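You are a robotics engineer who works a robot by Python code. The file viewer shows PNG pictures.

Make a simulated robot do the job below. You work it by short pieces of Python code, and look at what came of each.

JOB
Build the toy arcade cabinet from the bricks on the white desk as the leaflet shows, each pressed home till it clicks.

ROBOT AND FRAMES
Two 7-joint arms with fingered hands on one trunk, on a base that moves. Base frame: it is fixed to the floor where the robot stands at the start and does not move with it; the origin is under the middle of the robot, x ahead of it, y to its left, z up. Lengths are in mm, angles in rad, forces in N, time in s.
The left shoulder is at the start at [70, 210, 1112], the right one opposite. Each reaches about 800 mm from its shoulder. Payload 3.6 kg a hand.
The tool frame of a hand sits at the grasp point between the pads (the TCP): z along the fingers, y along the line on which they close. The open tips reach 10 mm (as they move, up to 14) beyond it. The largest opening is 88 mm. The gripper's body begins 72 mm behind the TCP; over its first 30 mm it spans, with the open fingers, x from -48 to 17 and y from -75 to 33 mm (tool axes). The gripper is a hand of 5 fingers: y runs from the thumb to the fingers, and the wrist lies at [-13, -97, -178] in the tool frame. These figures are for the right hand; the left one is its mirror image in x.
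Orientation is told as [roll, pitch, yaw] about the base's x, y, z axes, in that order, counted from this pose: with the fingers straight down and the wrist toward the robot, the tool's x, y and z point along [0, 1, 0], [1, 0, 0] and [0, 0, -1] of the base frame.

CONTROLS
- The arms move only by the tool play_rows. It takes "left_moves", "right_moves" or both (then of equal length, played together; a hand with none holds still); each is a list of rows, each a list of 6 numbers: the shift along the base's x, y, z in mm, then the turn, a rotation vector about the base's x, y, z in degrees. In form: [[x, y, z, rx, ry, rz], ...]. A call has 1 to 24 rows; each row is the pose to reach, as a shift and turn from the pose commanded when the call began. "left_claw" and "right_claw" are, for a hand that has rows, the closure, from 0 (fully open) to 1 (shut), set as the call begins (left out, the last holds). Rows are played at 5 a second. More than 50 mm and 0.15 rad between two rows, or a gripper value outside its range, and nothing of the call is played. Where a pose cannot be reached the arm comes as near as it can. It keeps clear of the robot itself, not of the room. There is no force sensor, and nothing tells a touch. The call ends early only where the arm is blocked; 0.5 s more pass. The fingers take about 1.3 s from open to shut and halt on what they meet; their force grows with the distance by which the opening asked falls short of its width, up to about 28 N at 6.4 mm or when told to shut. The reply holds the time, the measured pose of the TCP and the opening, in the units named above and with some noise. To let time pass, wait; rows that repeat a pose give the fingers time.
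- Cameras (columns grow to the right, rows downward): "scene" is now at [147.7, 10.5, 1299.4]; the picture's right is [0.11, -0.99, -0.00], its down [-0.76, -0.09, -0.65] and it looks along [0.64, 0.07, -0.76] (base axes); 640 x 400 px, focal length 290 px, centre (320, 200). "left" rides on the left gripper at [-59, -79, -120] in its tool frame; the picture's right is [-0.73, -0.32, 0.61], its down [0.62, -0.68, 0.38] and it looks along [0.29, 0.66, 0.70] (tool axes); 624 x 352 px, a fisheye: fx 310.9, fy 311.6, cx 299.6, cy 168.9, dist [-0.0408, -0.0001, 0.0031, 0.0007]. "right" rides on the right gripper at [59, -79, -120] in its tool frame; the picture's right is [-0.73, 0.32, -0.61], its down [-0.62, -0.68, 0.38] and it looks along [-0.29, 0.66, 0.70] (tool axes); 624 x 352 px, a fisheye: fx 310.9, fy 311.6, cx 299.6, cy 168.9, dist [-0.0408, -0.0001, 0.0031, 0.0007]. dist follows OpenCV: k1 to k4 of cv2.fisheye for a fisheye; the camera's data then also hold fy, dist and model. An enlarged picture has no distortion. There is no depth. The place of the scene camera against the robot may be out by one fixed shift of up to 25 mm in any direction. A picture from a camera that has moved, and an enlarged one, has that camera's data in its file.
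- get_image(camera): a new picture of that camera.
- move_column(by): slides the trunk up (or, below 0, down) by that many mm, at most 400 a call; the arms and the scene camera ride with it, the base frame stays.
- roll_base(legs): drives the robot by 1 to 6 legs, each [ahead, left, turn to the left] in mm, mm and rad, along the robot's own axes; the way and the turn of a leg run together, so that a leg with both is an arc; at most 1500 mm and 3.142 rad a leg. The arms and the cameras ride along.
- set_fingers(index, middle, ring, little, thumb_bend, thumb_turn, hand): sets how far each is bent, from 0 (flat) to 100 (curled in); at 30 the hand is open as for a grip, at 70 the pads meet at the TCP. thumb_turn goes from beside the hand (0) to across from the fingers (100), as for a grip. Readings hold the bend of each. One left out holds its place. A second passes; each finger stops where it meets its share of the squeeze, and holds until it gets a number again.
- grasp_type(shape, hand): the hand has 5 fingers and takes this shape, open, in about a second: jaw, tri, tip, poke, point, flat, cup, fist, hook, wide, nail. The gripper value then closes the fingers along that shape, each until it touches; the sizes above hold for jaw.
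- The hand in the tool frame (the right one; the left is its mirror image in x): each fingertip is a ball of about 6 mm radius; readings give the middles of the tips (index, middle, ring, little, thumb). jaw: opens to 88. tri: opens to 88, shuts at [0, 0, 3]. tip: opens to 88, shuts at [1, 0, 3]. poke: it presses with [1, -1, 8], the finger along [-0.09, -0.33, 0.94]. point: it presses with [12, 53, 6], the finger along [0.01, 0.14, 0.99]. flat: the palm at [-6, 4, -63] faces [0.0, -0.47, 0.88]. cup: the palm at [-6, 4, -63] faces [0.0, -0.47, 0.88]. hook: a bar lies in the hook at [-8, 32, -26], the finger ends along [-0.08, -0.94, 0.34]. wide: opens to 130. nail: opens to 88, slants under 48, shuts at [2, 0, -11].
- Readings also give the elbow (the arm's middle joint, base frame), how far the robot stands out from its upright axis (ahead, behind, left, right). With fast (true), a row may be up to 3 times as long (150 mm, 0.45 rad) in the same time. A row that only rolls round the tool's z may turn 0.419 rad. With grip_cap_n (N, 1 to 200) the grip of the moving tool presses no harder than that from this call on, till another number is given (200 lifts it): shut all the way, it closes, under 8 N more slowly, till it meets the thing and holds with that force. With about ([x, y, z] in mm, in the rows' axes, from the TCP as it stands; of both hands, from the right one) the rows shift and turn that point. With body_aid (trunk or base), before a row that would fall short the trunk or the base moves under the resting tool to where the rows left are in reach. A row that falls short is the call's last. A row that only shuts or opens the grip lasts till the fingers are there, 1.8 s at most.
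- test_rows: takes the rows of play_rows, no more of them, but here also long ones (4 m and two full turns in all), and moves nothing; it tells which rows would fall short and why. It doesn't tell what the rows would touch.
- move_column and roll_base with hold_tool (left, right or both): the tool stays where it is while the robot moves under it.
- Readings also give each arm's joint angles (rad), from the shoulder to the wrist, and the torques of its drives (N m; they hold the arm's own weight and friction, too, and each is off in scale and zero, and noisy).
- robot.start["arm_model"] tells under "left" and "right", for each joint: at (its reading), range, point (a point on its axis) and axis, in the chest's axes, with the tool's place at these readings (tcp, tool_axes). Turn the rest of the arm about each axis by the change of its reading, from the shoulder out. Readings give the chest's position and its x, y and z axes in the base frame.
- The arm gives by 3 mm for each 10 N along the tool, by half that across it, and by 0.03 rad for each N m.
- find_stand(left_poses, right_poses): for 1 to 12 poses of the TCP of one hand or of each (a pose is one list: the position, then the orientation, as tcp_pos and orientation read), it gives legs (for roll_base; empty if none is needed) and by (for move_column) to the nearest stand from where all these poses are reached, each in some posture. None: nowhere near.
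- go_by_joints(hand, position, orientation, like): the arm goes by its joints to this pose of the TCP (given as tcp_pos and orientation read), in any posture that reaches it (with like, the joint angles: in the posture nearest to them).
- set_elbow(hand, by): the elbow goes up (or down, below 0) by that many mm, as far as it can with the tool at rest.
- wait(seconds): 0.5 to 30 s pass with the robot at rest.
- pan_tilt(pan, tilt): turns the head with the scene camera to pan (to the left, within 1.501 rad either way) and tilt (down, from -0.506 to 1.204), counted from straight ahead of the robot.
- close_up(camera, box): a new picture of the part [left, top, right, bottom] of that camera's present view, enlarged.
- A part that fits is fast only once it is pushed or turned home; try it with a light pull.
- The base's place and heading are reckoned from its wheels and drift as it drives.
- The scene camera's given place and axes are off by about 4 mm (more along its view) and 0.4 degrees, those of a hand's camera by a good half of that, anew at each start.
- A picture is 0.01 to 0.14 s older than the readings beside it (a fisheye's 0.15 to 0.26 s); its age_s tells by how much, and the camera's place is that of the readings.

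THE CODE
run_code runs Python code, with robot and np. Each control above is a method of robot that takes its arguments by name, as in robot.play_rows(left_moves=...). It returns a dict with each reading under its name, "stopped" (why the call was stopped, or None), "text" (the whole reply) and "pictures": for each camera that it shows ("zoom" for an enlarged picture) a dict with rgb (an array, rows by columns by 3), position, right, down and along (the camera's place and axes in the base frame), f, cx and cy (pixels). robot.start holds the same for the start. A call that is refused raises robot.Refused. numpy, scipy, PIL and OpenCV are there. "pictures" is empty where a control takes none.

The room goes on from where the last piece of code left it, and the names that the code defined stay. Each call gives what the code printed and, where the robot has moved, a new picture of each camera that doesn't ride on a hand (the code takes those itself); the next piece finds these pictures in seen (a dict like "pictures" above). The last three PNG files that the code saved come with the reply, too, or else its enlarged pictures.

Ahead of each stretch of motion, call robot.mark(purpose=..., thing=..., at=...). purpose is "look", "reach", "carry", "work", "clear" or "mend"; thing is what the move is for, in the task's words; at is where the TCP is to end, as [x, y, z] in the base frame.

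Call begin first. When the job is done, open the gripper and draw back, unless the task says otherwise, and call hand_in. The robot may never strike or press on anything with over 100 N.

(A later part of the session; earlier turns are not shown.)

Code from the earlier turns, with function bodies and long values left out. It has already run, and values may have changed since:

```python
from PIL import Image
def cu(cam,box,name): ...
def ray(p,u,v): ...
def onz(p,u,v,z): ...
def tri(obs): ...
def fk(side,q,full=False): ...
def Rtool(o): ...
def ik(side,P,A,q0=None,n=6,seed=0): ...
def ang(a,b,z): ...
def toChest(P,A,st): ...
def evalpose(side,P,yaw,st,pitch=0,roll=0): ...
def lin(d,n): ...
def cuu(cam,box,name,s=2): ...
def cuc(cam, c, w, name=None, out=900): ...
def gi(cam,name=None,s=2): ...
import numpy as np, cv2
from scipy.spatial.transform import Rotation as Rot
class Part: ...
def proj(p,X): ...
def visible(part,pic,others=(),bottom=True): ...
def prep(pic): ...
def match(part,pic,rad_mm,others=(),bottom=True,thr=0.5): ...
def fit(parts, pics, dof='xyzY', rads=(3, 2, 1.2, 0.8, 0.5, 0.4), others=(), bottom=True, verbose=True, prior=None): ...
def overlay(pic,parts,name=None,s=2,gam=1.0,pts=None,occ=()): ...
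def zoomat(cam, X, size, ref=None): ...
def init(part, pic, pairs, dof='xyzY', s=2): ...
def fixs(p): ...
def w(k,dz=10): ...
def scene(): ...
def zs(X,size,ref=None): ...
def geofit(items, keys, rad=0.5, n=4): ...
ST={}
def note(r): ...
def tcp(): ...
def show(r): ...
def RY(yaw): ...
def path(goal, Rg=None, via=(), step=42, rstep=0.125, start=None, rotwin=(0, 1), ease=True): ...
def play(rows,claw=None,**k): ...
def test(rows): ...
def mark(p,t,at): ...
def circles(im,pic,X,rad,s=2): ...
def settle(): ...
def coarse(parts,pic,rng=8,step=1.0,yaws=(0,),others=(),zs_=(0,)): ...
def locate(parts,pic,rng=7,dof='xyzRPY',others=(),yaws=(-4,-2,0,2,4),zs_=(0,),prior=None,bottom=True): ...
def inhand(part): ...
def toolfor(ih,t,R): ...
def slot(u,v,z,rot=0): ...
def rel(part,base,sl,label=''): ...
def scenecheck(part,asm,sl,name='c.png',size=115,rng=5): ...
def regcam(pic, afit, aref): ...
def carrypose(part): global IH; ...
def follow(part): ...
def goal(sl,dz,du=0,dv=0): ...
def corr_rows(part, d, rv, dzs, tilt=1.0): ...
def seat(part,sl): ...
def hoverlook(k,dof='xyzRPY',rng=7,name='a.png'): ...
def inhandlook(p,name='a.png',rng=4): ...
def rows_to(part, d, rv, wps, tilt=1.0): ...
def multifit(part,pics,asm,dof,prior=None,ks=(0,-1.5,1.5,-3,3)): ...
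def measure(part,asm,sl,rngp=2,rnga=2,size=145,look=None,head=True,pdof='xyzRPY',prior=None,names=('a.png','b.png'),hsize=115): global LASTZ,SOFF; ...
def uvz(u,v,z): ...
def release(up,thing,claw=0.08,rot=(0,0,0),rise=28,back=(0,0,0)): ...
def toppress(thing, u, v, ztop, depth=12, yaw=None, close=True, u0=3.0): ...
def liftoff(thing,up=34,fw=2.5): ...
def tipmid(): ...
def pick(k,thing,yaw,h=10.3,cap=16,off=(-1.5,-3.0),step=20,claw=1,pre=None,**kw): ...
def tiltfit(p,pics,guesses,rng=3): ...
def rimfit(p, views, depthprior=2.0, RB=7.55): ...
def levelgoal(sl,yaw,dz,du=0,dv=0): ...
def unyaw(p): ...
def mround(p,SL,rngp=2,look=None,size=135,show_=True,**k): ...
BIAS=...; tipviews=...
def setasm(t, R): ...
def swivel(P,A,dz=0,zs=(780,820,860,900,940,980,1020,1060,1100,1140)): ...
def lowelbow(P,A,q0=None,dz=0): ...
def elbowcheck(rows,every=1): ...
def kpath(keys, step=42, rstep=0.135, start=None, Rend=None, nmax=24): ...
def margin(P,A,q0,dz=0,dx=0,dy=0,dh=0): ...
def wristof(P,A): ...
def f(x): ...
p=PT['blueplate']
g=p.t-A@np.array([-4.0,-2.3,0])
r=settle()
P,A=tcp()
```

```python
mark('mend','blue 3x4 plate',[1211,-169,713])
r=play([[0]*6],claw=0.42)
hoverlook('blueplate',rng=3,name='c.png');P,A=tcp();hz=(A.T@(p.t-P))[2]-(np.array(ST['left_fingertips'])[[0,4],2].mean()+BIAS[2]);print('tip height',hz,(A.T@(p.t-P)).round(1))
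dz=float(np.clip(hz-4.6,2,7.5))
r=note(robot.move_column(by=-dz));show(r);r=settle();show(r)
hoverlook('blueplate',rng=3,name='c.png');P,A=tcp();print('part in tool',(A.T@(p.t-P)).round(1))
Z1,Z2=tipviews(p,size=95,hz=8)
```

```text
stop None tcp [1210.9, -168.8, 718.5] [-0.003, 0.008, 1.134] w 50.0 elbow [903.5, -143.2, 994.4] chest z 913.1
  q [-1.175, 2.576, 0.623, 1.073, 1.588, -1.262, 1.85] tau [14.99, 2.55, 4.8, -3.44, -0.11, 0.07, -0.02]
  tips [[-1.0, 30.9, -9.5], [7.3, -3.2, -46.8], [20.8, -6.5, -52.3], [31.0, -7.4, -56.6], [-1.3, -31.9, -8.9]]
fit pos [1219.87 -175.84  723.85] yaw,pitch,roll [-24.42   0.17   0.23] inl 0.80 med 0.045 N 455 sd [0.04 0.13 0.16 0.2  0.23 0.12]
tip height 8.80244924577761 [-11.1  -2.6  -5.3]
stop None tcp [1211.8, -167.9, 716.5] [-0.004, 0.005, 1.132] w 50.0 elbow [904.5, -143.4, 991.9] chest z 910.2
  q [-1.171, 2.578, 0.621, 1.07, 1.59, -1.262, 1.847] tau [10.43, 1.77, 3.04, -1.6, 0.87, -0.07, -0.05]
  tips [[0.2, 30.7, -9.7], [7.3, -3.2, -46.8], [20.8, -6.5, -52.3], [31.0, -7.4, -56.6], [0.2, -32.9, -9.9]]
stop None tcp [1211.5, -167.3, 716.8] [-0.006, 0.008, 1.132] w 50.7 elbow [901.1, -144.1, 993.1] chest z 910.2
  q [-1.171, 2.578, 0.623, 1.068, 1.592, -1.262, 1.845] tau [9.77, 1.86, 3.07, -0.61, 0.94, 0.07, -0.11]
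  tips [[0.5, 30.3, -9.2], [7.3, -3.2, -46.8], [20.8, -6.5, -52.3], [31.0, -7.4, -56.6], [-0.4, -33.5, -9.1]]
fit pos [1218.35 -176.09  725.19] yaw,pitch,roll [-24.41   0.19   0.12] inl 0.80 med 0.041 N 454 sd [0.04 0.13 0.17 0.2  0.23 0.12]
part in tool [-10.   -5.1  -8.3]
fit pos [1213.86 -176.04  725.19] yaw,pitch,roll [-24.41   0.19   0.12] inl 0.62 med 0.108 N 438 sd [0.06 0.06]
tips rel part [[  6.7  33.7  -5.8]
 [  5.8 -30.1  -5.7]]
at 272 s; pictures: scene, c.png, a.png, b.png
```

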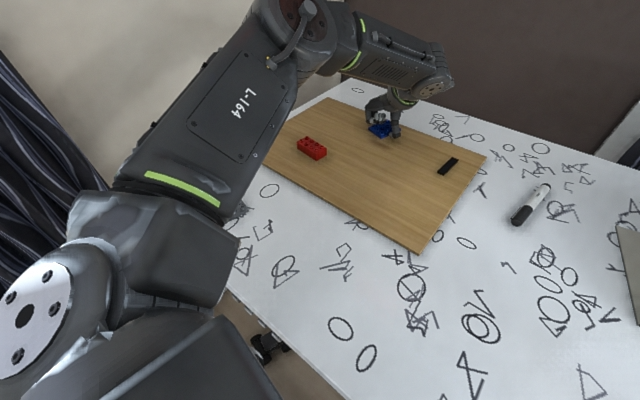

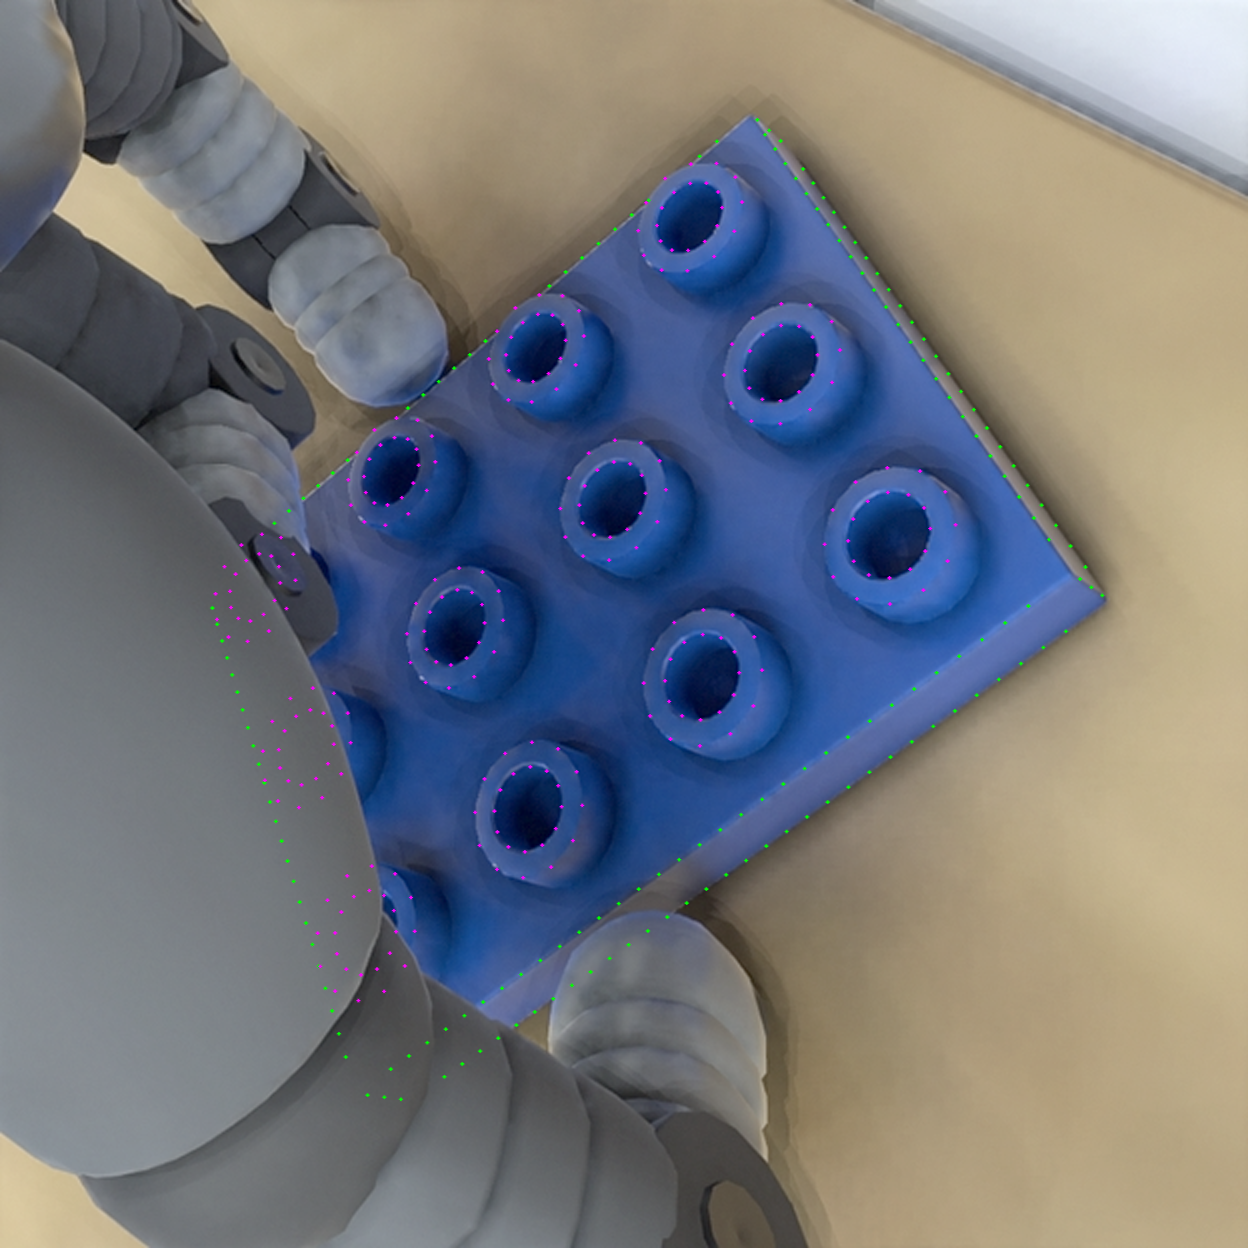

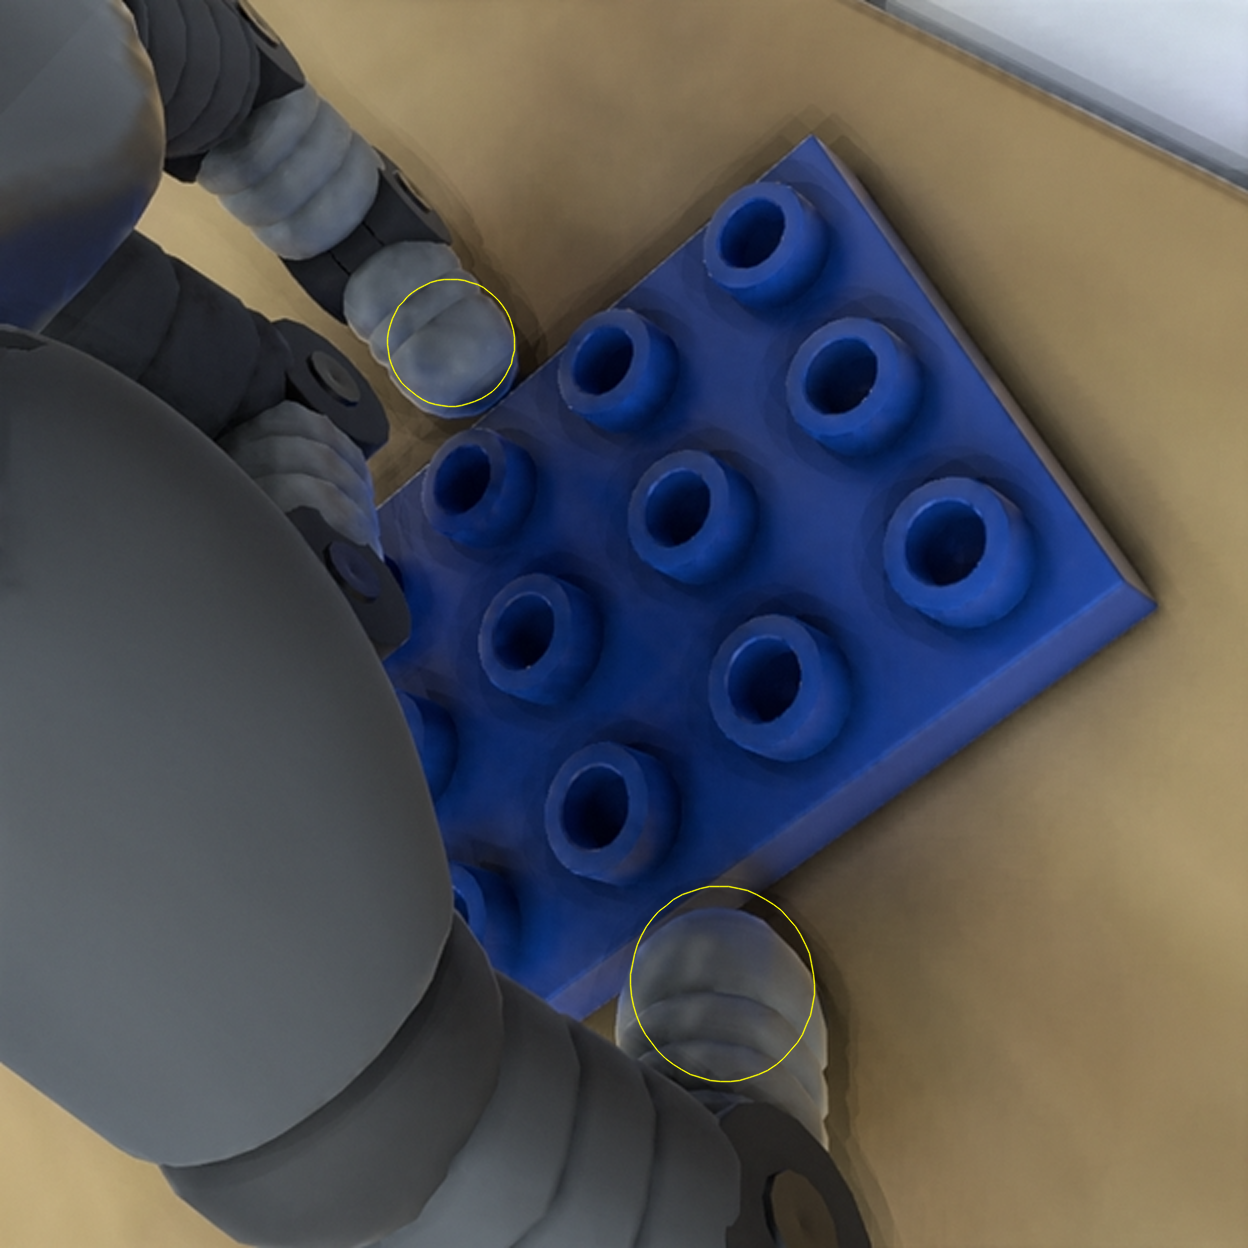

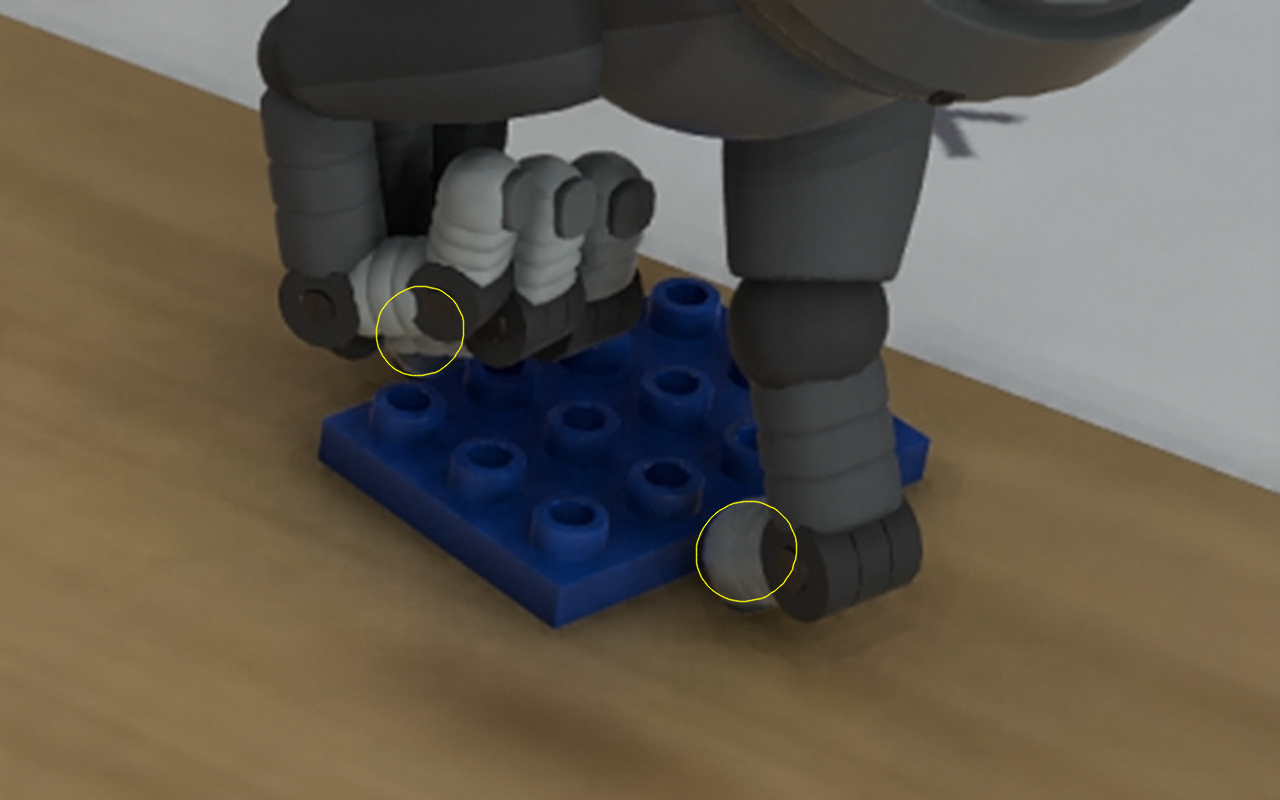

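```python
mark('reach','blue 3x4 plate',tcp()[0])
r=play([[0]*6]*2,claw=1,grip_cap_n=5);r=settle();show(r)
def camtool(pic):
    # the tool pose that belongs to this very picture of the left hand camera
    C=np.array([pic['right'],pic['down'],pic['along']]).T;A=C@CT[1].T;return np.array(pic['position'])-A@CT[0],A
acc=[];accR=[]
for i in range(6):
    rr=robot.get_image(camera='left');pic=rr['pictures']['left'];print([k for k in rr if k.startswith('left_tcp')],end=' ')
hoverlook('blueplate',rng=3,name='c.png');P,A=tcp();print('part in tool',(A.T@(p.t-P)).round(1))
Z1,Z2=tipviews(p,size=95,hz=8)
```

```text
stop None tcp [1210.7, -169.3, 715.1] [-0.005, 0.008, 1.132] w 43.0 elbow [901.9, -142.8, 991.1] chest z 910.1
  q [-1.173, 2.578, 0.623, 1.073, 1.59, -1.262, 1.848] tau [13.05, 1.41, 3.82, -2.22, -0.1, 0.08, 0.0]
  tips [[-0.7, 27.0, -11.2], [6.9, -2.5, -42.7], [21.4, -6.2, -49.5], [30.1, -6.2, -54.4], [-0.6, -28.0, -10.3]]
stop None tcp [1210.7, -169.3, 715.0] [-0.004, 0.004, 1.133] w 42.8 elbow [901.9, -142.8, 991.1] chest z 910.1
  q [-1.173, 2.578, 0.621, 1.075, 1.588, -1.262, 1.852] tau [13.17, 2.03, 3.15, -2.39, -0.12, -0.04, 0.01]
  tips [[-0.4, 28.0, -10.7], [7.4, -3.1, -47.7], [21.0, -5.4, -50.8], [30.3, -6.5, -55.9], [-0.6, -28.0, -10.3]]
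[] [] [] [] [] [] fit pos [1219.86 -177.3   723.56] yaw,pitch,roll [-24.8    0.15   0.07] inl 0.77 med 0.043 N 453 sd [0.04 0.14 0.17 0.21 0.23 0.12]
part in tool [-11.7  -3.4  -8.5]
fit pos [1216.25 -175.75  723.56] yaw,pitch,roll [-24.8    0.15   0.07] inl 0.57 med 0.134 N 438 sd [0.07 0.06]
tips rel part [[  7.5  29.7  -7.1]
 [  7.3 -26.3  -6.7]]
at 274 s; pictures: scene, c.png, a.png, b.png
```

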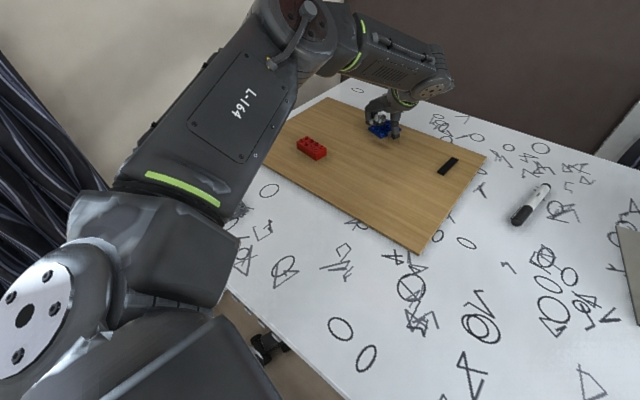

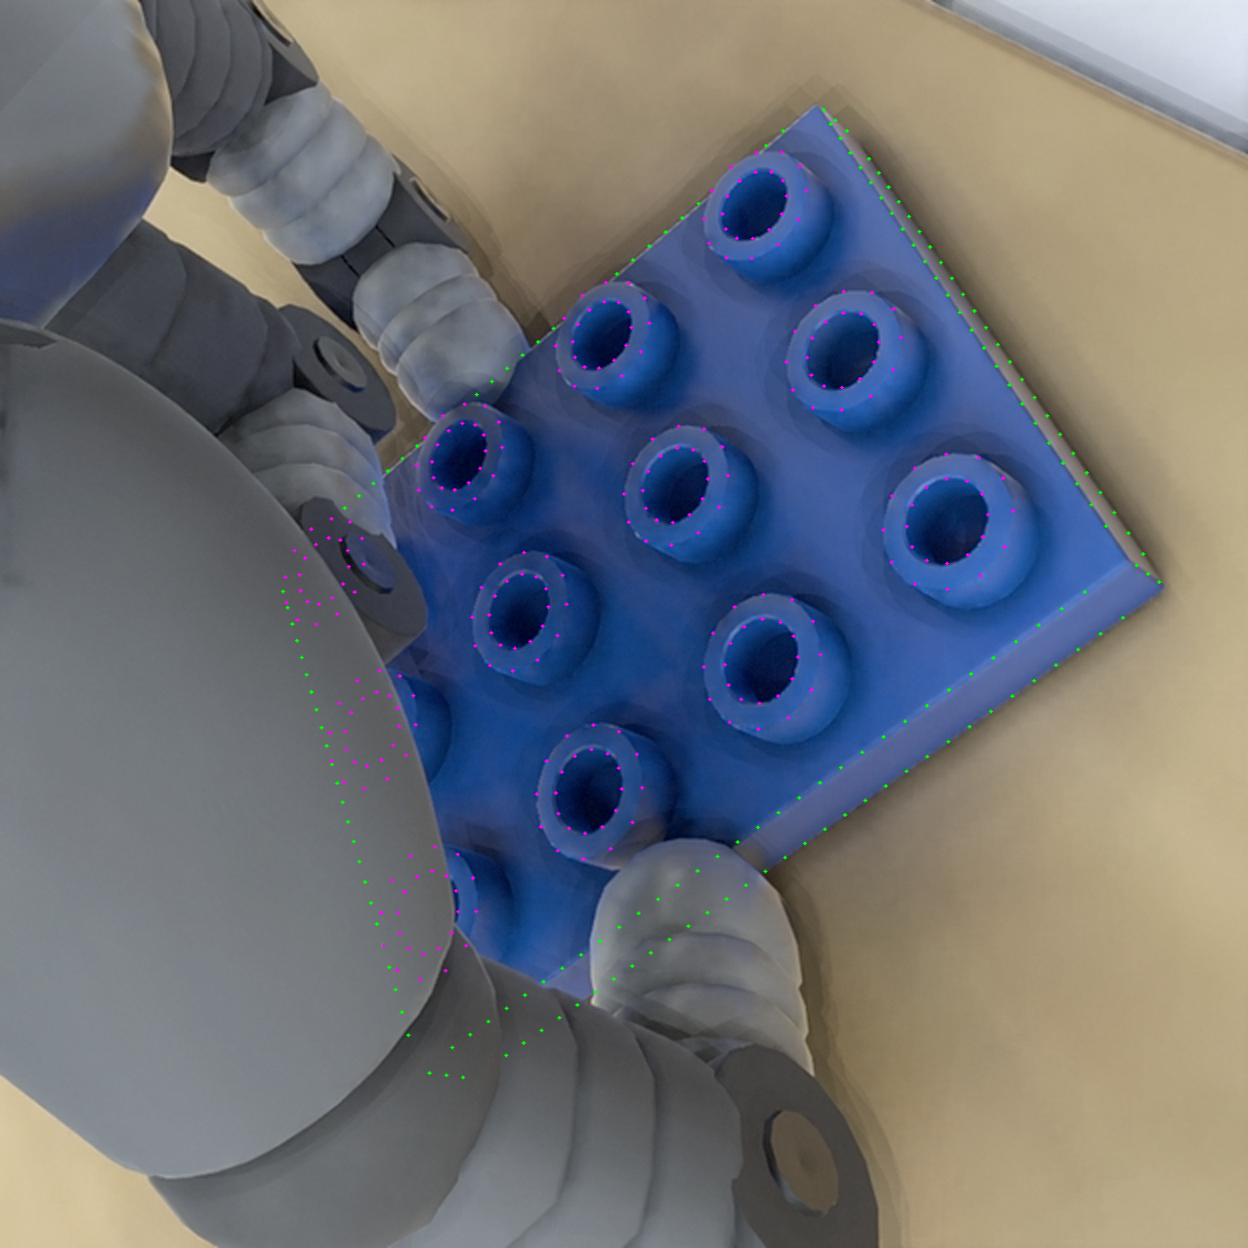

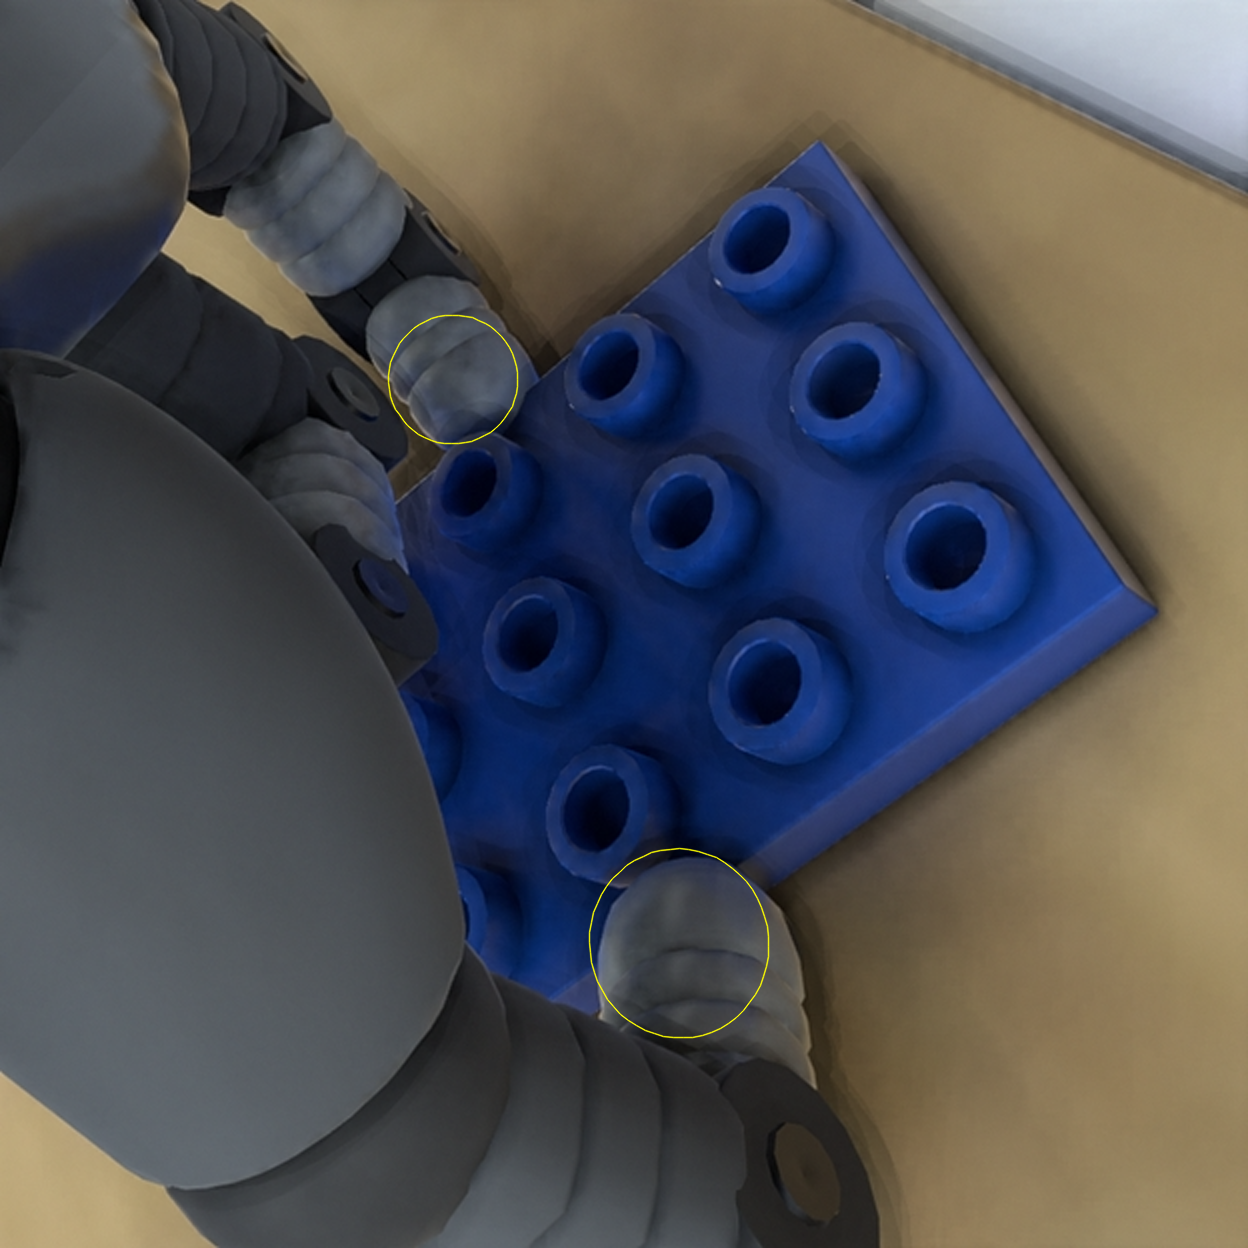

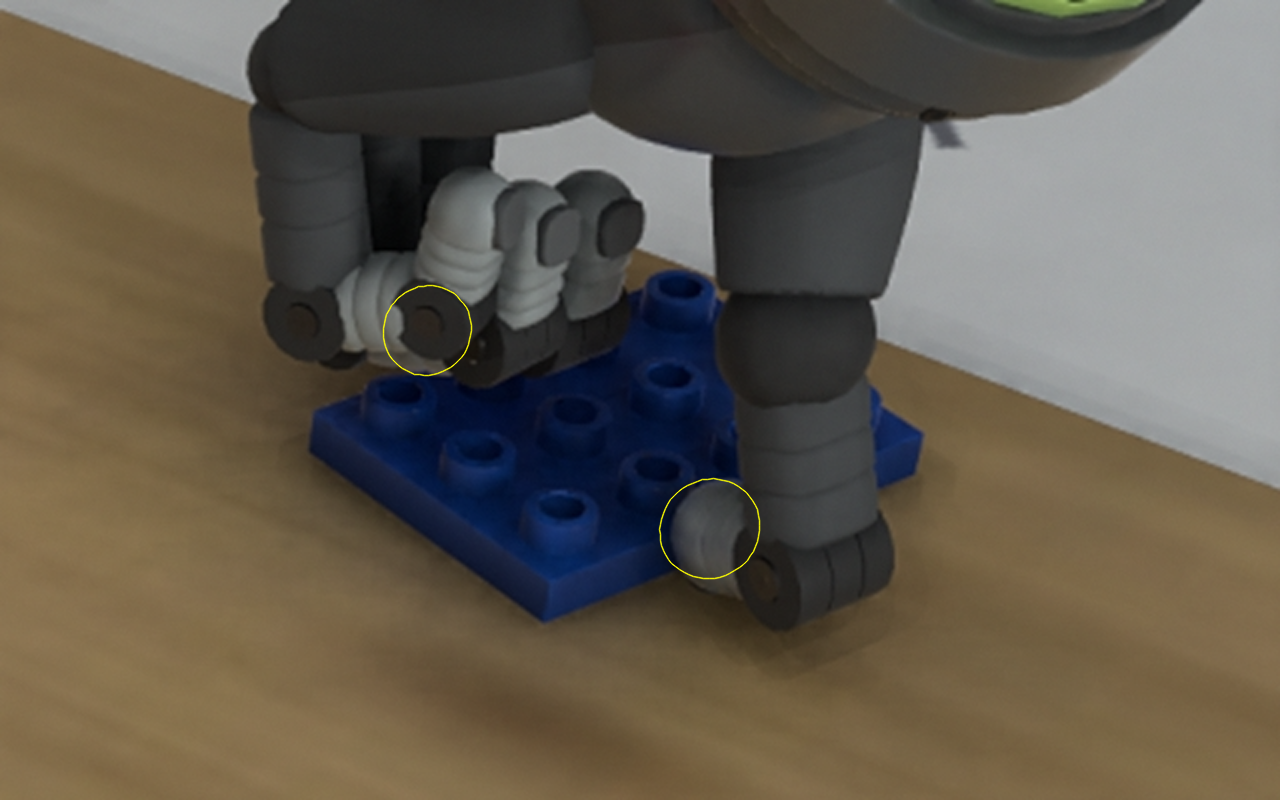

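```python
carrypose(p);SL=(0,8,83.2,180)
mark('carry','blue 3x4 plate',slot(*SL)[0]+[0,0,-8])
rows=[[0,0,z,0,0,0] for z in (3,9,17,25)]
if test(rows):
    r=play(rows);r=settle();show(r);follow(p)
    inhandlook(p,rng=3);P,A=tcp();print('axis in tool',(A.T@p.R[:,2]).round(3))
    zc=zs(p.t+[0,0,5],95);Image.fromarray(zc['rgb']).resize((1280,800),Image.BICUBIC).save('b.png')
```

```text
left hand would fall short: row 1 (row 1: joint 1, 2 at its end (1 is at the shoulder); short by 3.0 mm and 0.0 rad; another posture of the arm reaches the last pose; with body_aid the robot looks for a place from which the rows are in reach)
left fingertips at the last pose, as now bent (base frame): [[1224.0, -144.0, 748.0], [1204.0, -168.0, 784.0], [1190.0, -165.0, 788.0], [1182.0, -161.0, 794.0], [1199.0, -194.0, 748.0]]
at 274 s; pictures: scene
```

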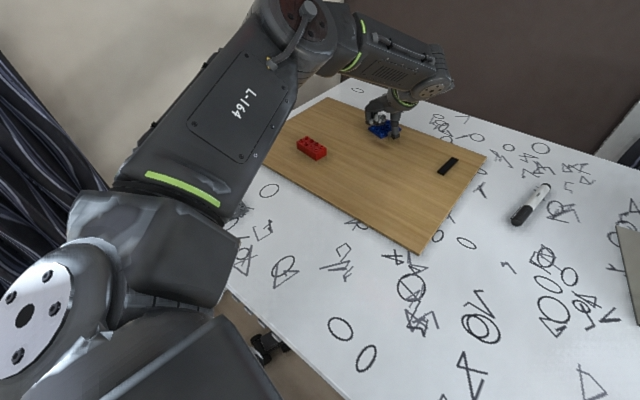

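```python
r=note(robot.move_column(by=18));show(r);r=settle();follow(p)
inhandlook(p,rng=3);P,A=tcp();print('axis in tool',(A.T@p.R[:,2]).round(3))
zc=zs(p.t+[0,0,5],95);Image.fromarray(zc['rgb']).resize((1280,800),Image.BICUBIC).save('b.png')
```

```text
stop None tcp [1211.9, -170.3, 730.5] [-0.001, 0.007, 1.134] w 41.8 elbow [903.9, -142.8, 1005.9] chest z 923.2
  q [-1.173, 2.576, 0.628, 1.072, 1.587, -1.272, 1.847] tau [17.31, 2.83, 4.95, -3.99, -0.35, -0.08, 0.0]
  tips [[-0.6, 27.3, -11.3], [7.0, -2.5, -47.7], [20.9, -3.7, -53.6], [30.6, -5.6, -58.4], [0.1, -26.6, -11.7]]
fit pos [1220.05 -177.8   735.96] yaw,pitch,roll [-28.87   2.42   0.41] inl 0.49 med 0.120 N 461 sd [0.06 0.22 0.28 0.37 0.32 0.18]
in tool [-10.4  -3.3  -5. ]
axis in tool [-0.04  -0.015 -0.999]
at 275 s; pictures: scene, a.png, b.png
```

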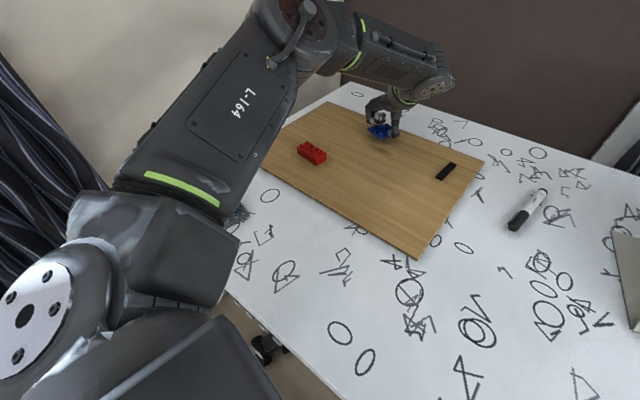

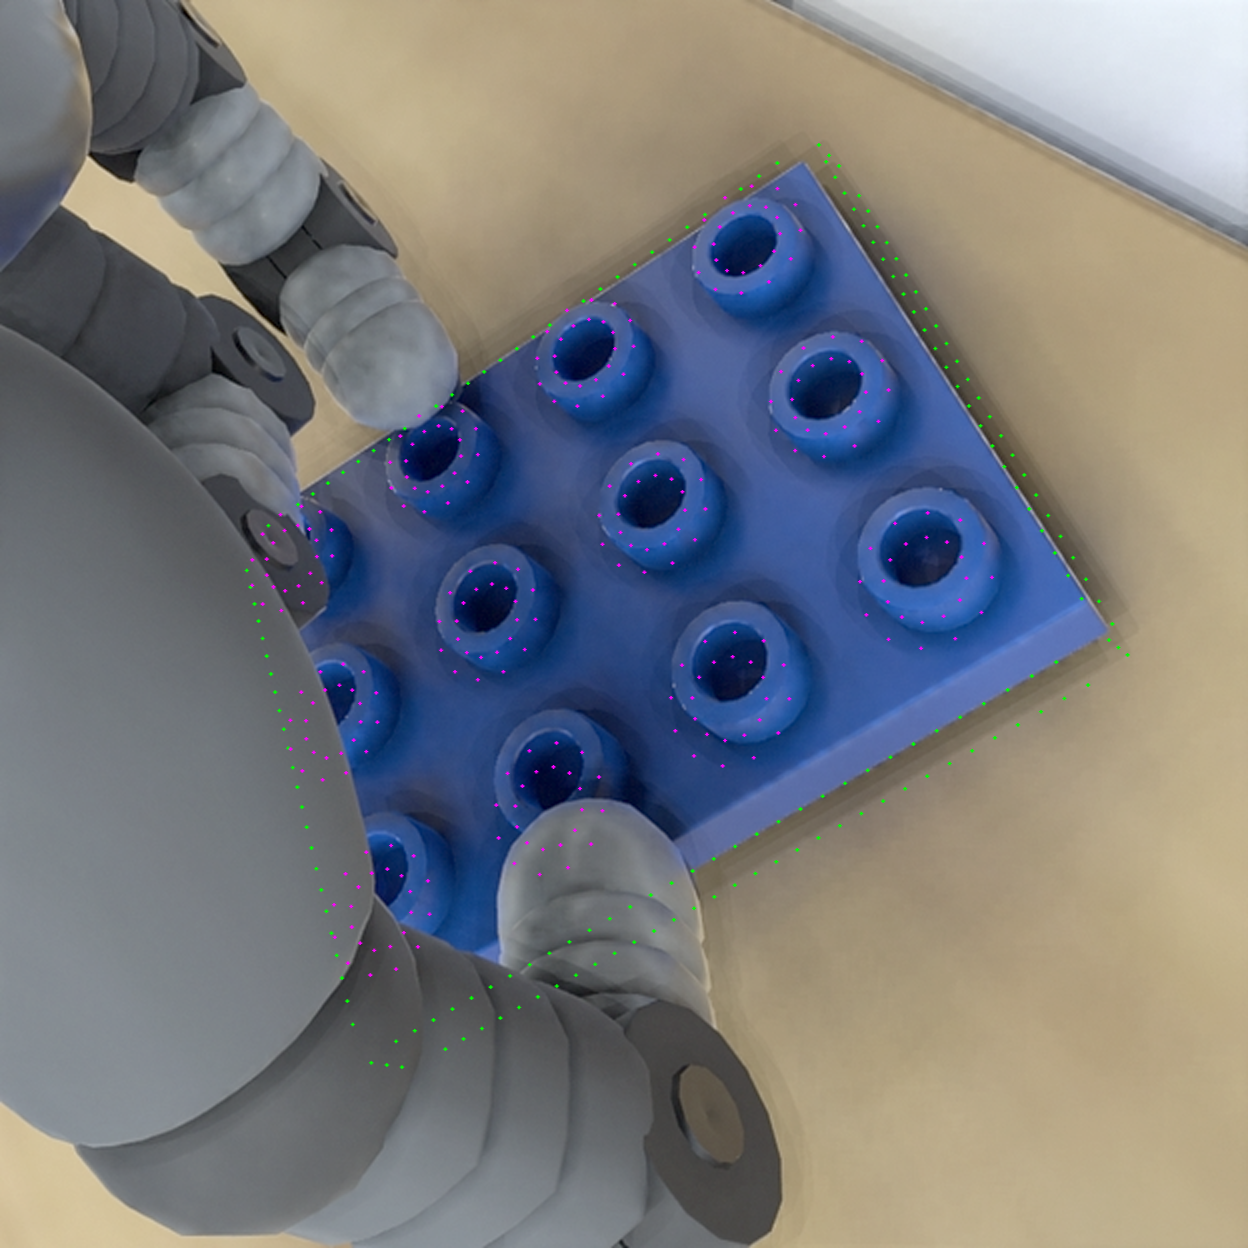

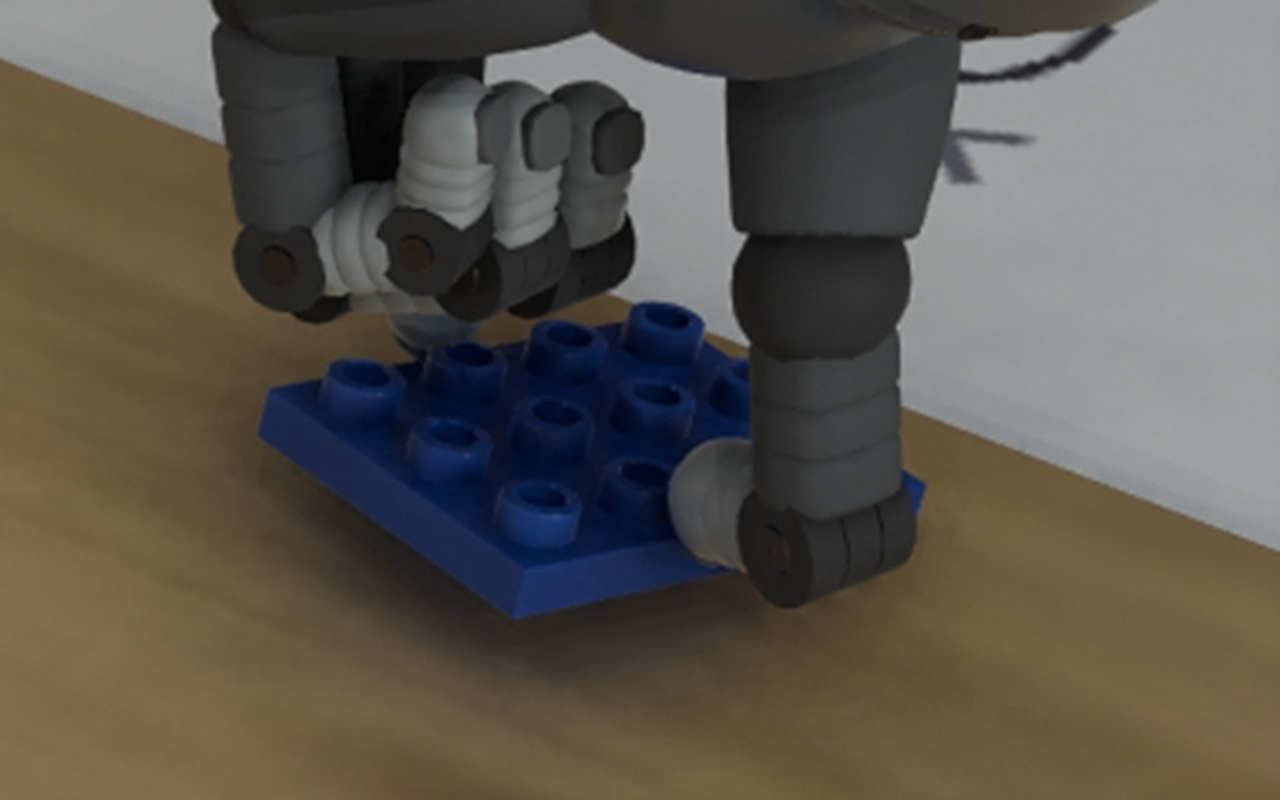

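```python
def multistart(p,z,tilts,rng=4,others=()):
    best=None
    for tr in tilts:
        q=p.copy();q.R=Rot.from_rotvec(np.radians(tr)).as_matrix()@p.R
        for dz in (0,-3):
            q2=q.copy();q2.t=q2.t+[0,0,dz]
            coarse(q2,z,rng,1.0,(-2,0,2),others);fit(q2,[z],'xyzRPY',rads=(2,1.5,1.0),verbose=False,others=others);s=fit(q2,[z],'xyzRPY',rads=(0.7,0.5,0.3),verbose=False,others=others)
            sc=s['inl']-s['med']
            if best is None or sc>best[0]: best=(sc,q2,s)
    p.t,p.R=best[1].t,best[1].R;print(p,'inl %.2f med %.3f'%(best[2]['inl'],best[2]['med']))
z=zoomat('left',p.t+[0,0,0],100);P,A=tcp();p.R=Rot.from_euler('z',-26,degrees=True).as_matrix()
multistart(p,z,[A[:,1]*a for a in (8,14,20)]);overlay(z,[p],'a.png',gam=0.7)
print('in tool',(A.T@(p.t-P)).round(1),'axis in tool',(A.T@p.R[:,2]).round(3))
print('corners z',[(p.t+p.R@[a*31.7,b*23.7,0])[2].round(1) for a in (-1,1) for b in (-1,1)])
```

```text
pos [1219.83 -173.79  732.66] yaw,pitch,roll [-26.35   8.39  -1.8 ] inl 0.83 med 0.070
in tool [-8.5  0.2 -1.7] axis in tool [-0.145  0.023 -0.989]
corners z [np.float64(738.0), np.float64(736.6), np.float64(728.8), np.float64(727.3)]
at 275 s; pictures: a.png
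```

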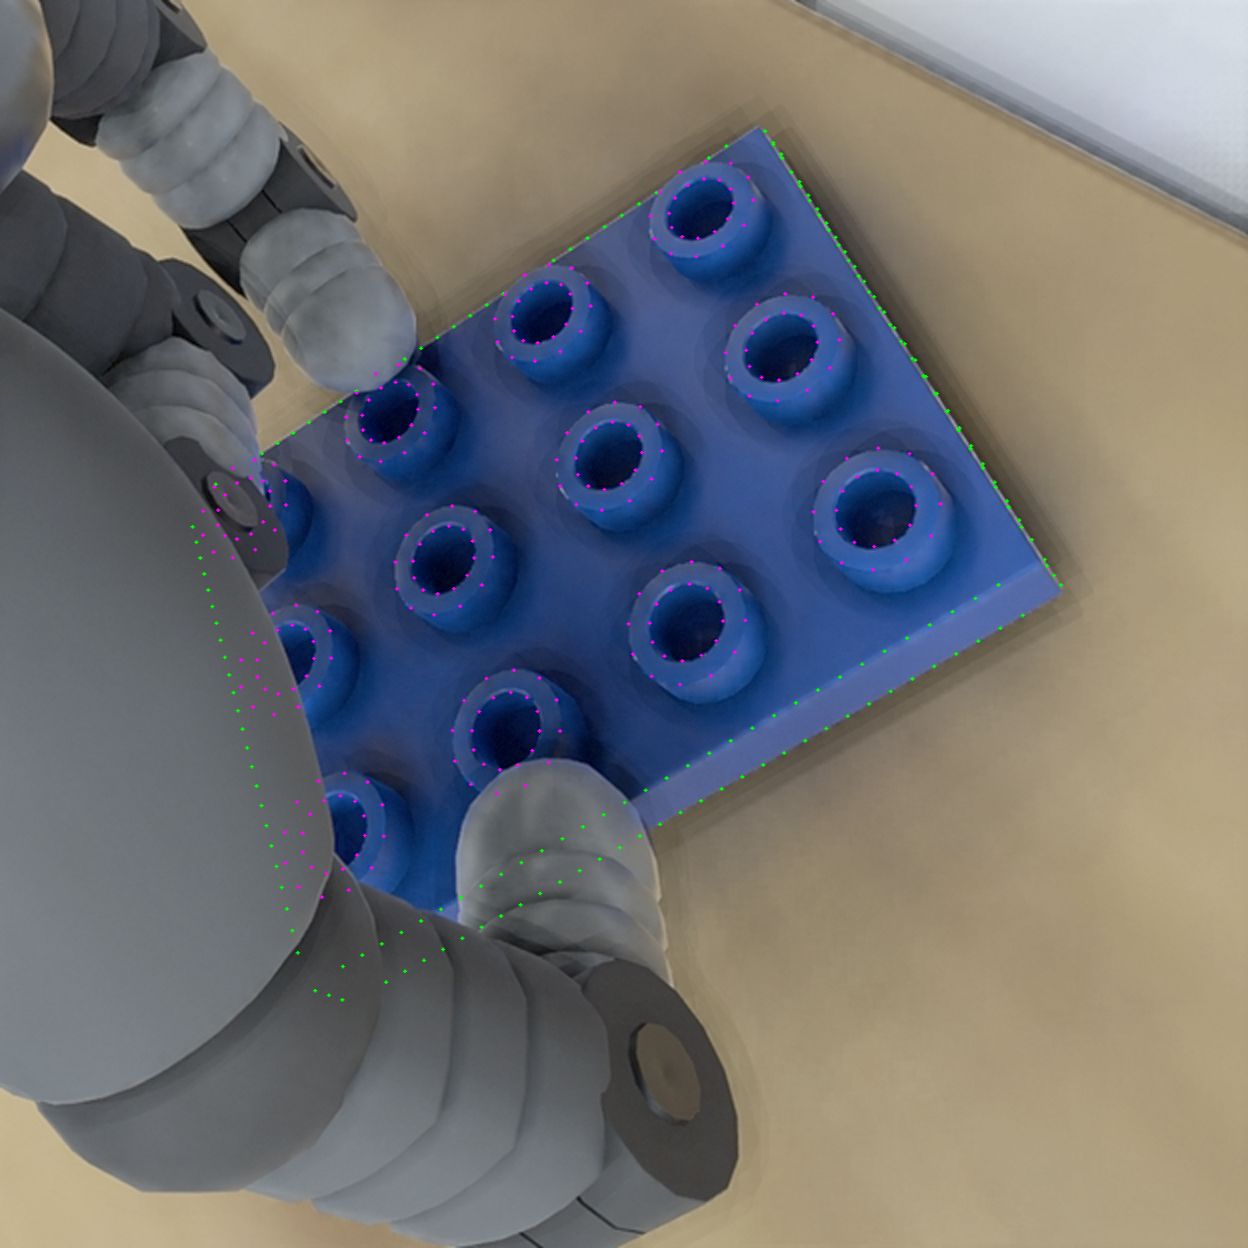

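```python
CAMP=np.array([-59,-79,-120.]);CAMR=np.array([[-0.73,-0.32,0.61],[0.62,-0.68,0.38],[0.29,0.66,0.70]]).T
u_,_,vt_=np.linalg.svd(CAMR);CAMR=u_@vt_
def incam(p,name=None):
    # pose of the part in the tool frame, from the picture alone (free of reading noise)
    H=gi('left');z=zoomat('left',p.t+[0,0,p.H/2],max(45,p.half.max()*2+32),H)
    coarse(p,z,3,1.0,(0,));fit(p,[z],'xyzRPY',rads=(1.5,1.0),verbose=False);s=fit(p,[z],'xyzRPY',rads=(0.7,0.5,0.3),verbose=False)
    C=np.array([H['right'],H['down'],H['along']]).T;A=C@CAMR.T;P=np.array(H['position'])-A@CAMP
    # the enlarged picture has its own reading of the camera's place
    t=A.T@(p.t-np.array(z['position']))+CAMP
    print('in tool',t.round(1),'axis',(A.T@p.R[:,2]).round(3),'x',(A.T@p.R[:,0]).round(3),'inl %.2f'%s['inl'])
    if name: overlay(z,[p],name,gam=0.7)
    return t
t1=incam(p);r=note(robot.wait(seconds=1.5));show(r);t2=incam(p,'a.png')
zc=zs(p.t+[0,0,5],70);Image.fromarray(zc['rgb']).resize((1280,800),Image.BICUBIC).save('b.png')
```

```text
in tool [-8.4 -2.3 -1.6] axis [-0.146  0.022 -0.989] x [-0.989 -0.02   0.146] inl 0.82
stop None tcp [1212.0, -170.4, 731.0] [0.002, 0.005, 1.134] w 39.5 elbow [900.1, -144.5, 1004.2] chest z 923.1
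  q [-1.171, 2.576, 0.628, 1.072, 1.587, -1.272, 1.847] tau [16.44, 2.54, 4.67, -3.69, -0.41, -0.01, -0.02]
  tips [[-1.2, 25.1, -11.0], [7.0, -2.5, -47.7], [20.9, -3.7, -53.6], [30.6, -5.6, -58.4], [-0.2, -25.6, -10.8]]
in tool [-8.2 -2.  -1.4] axis [-0.153  0.028 -0.988] x [-0.988 -0.015  0.153] inl 0.81
at 277 s; pictures: scene, a.png, b.png
```

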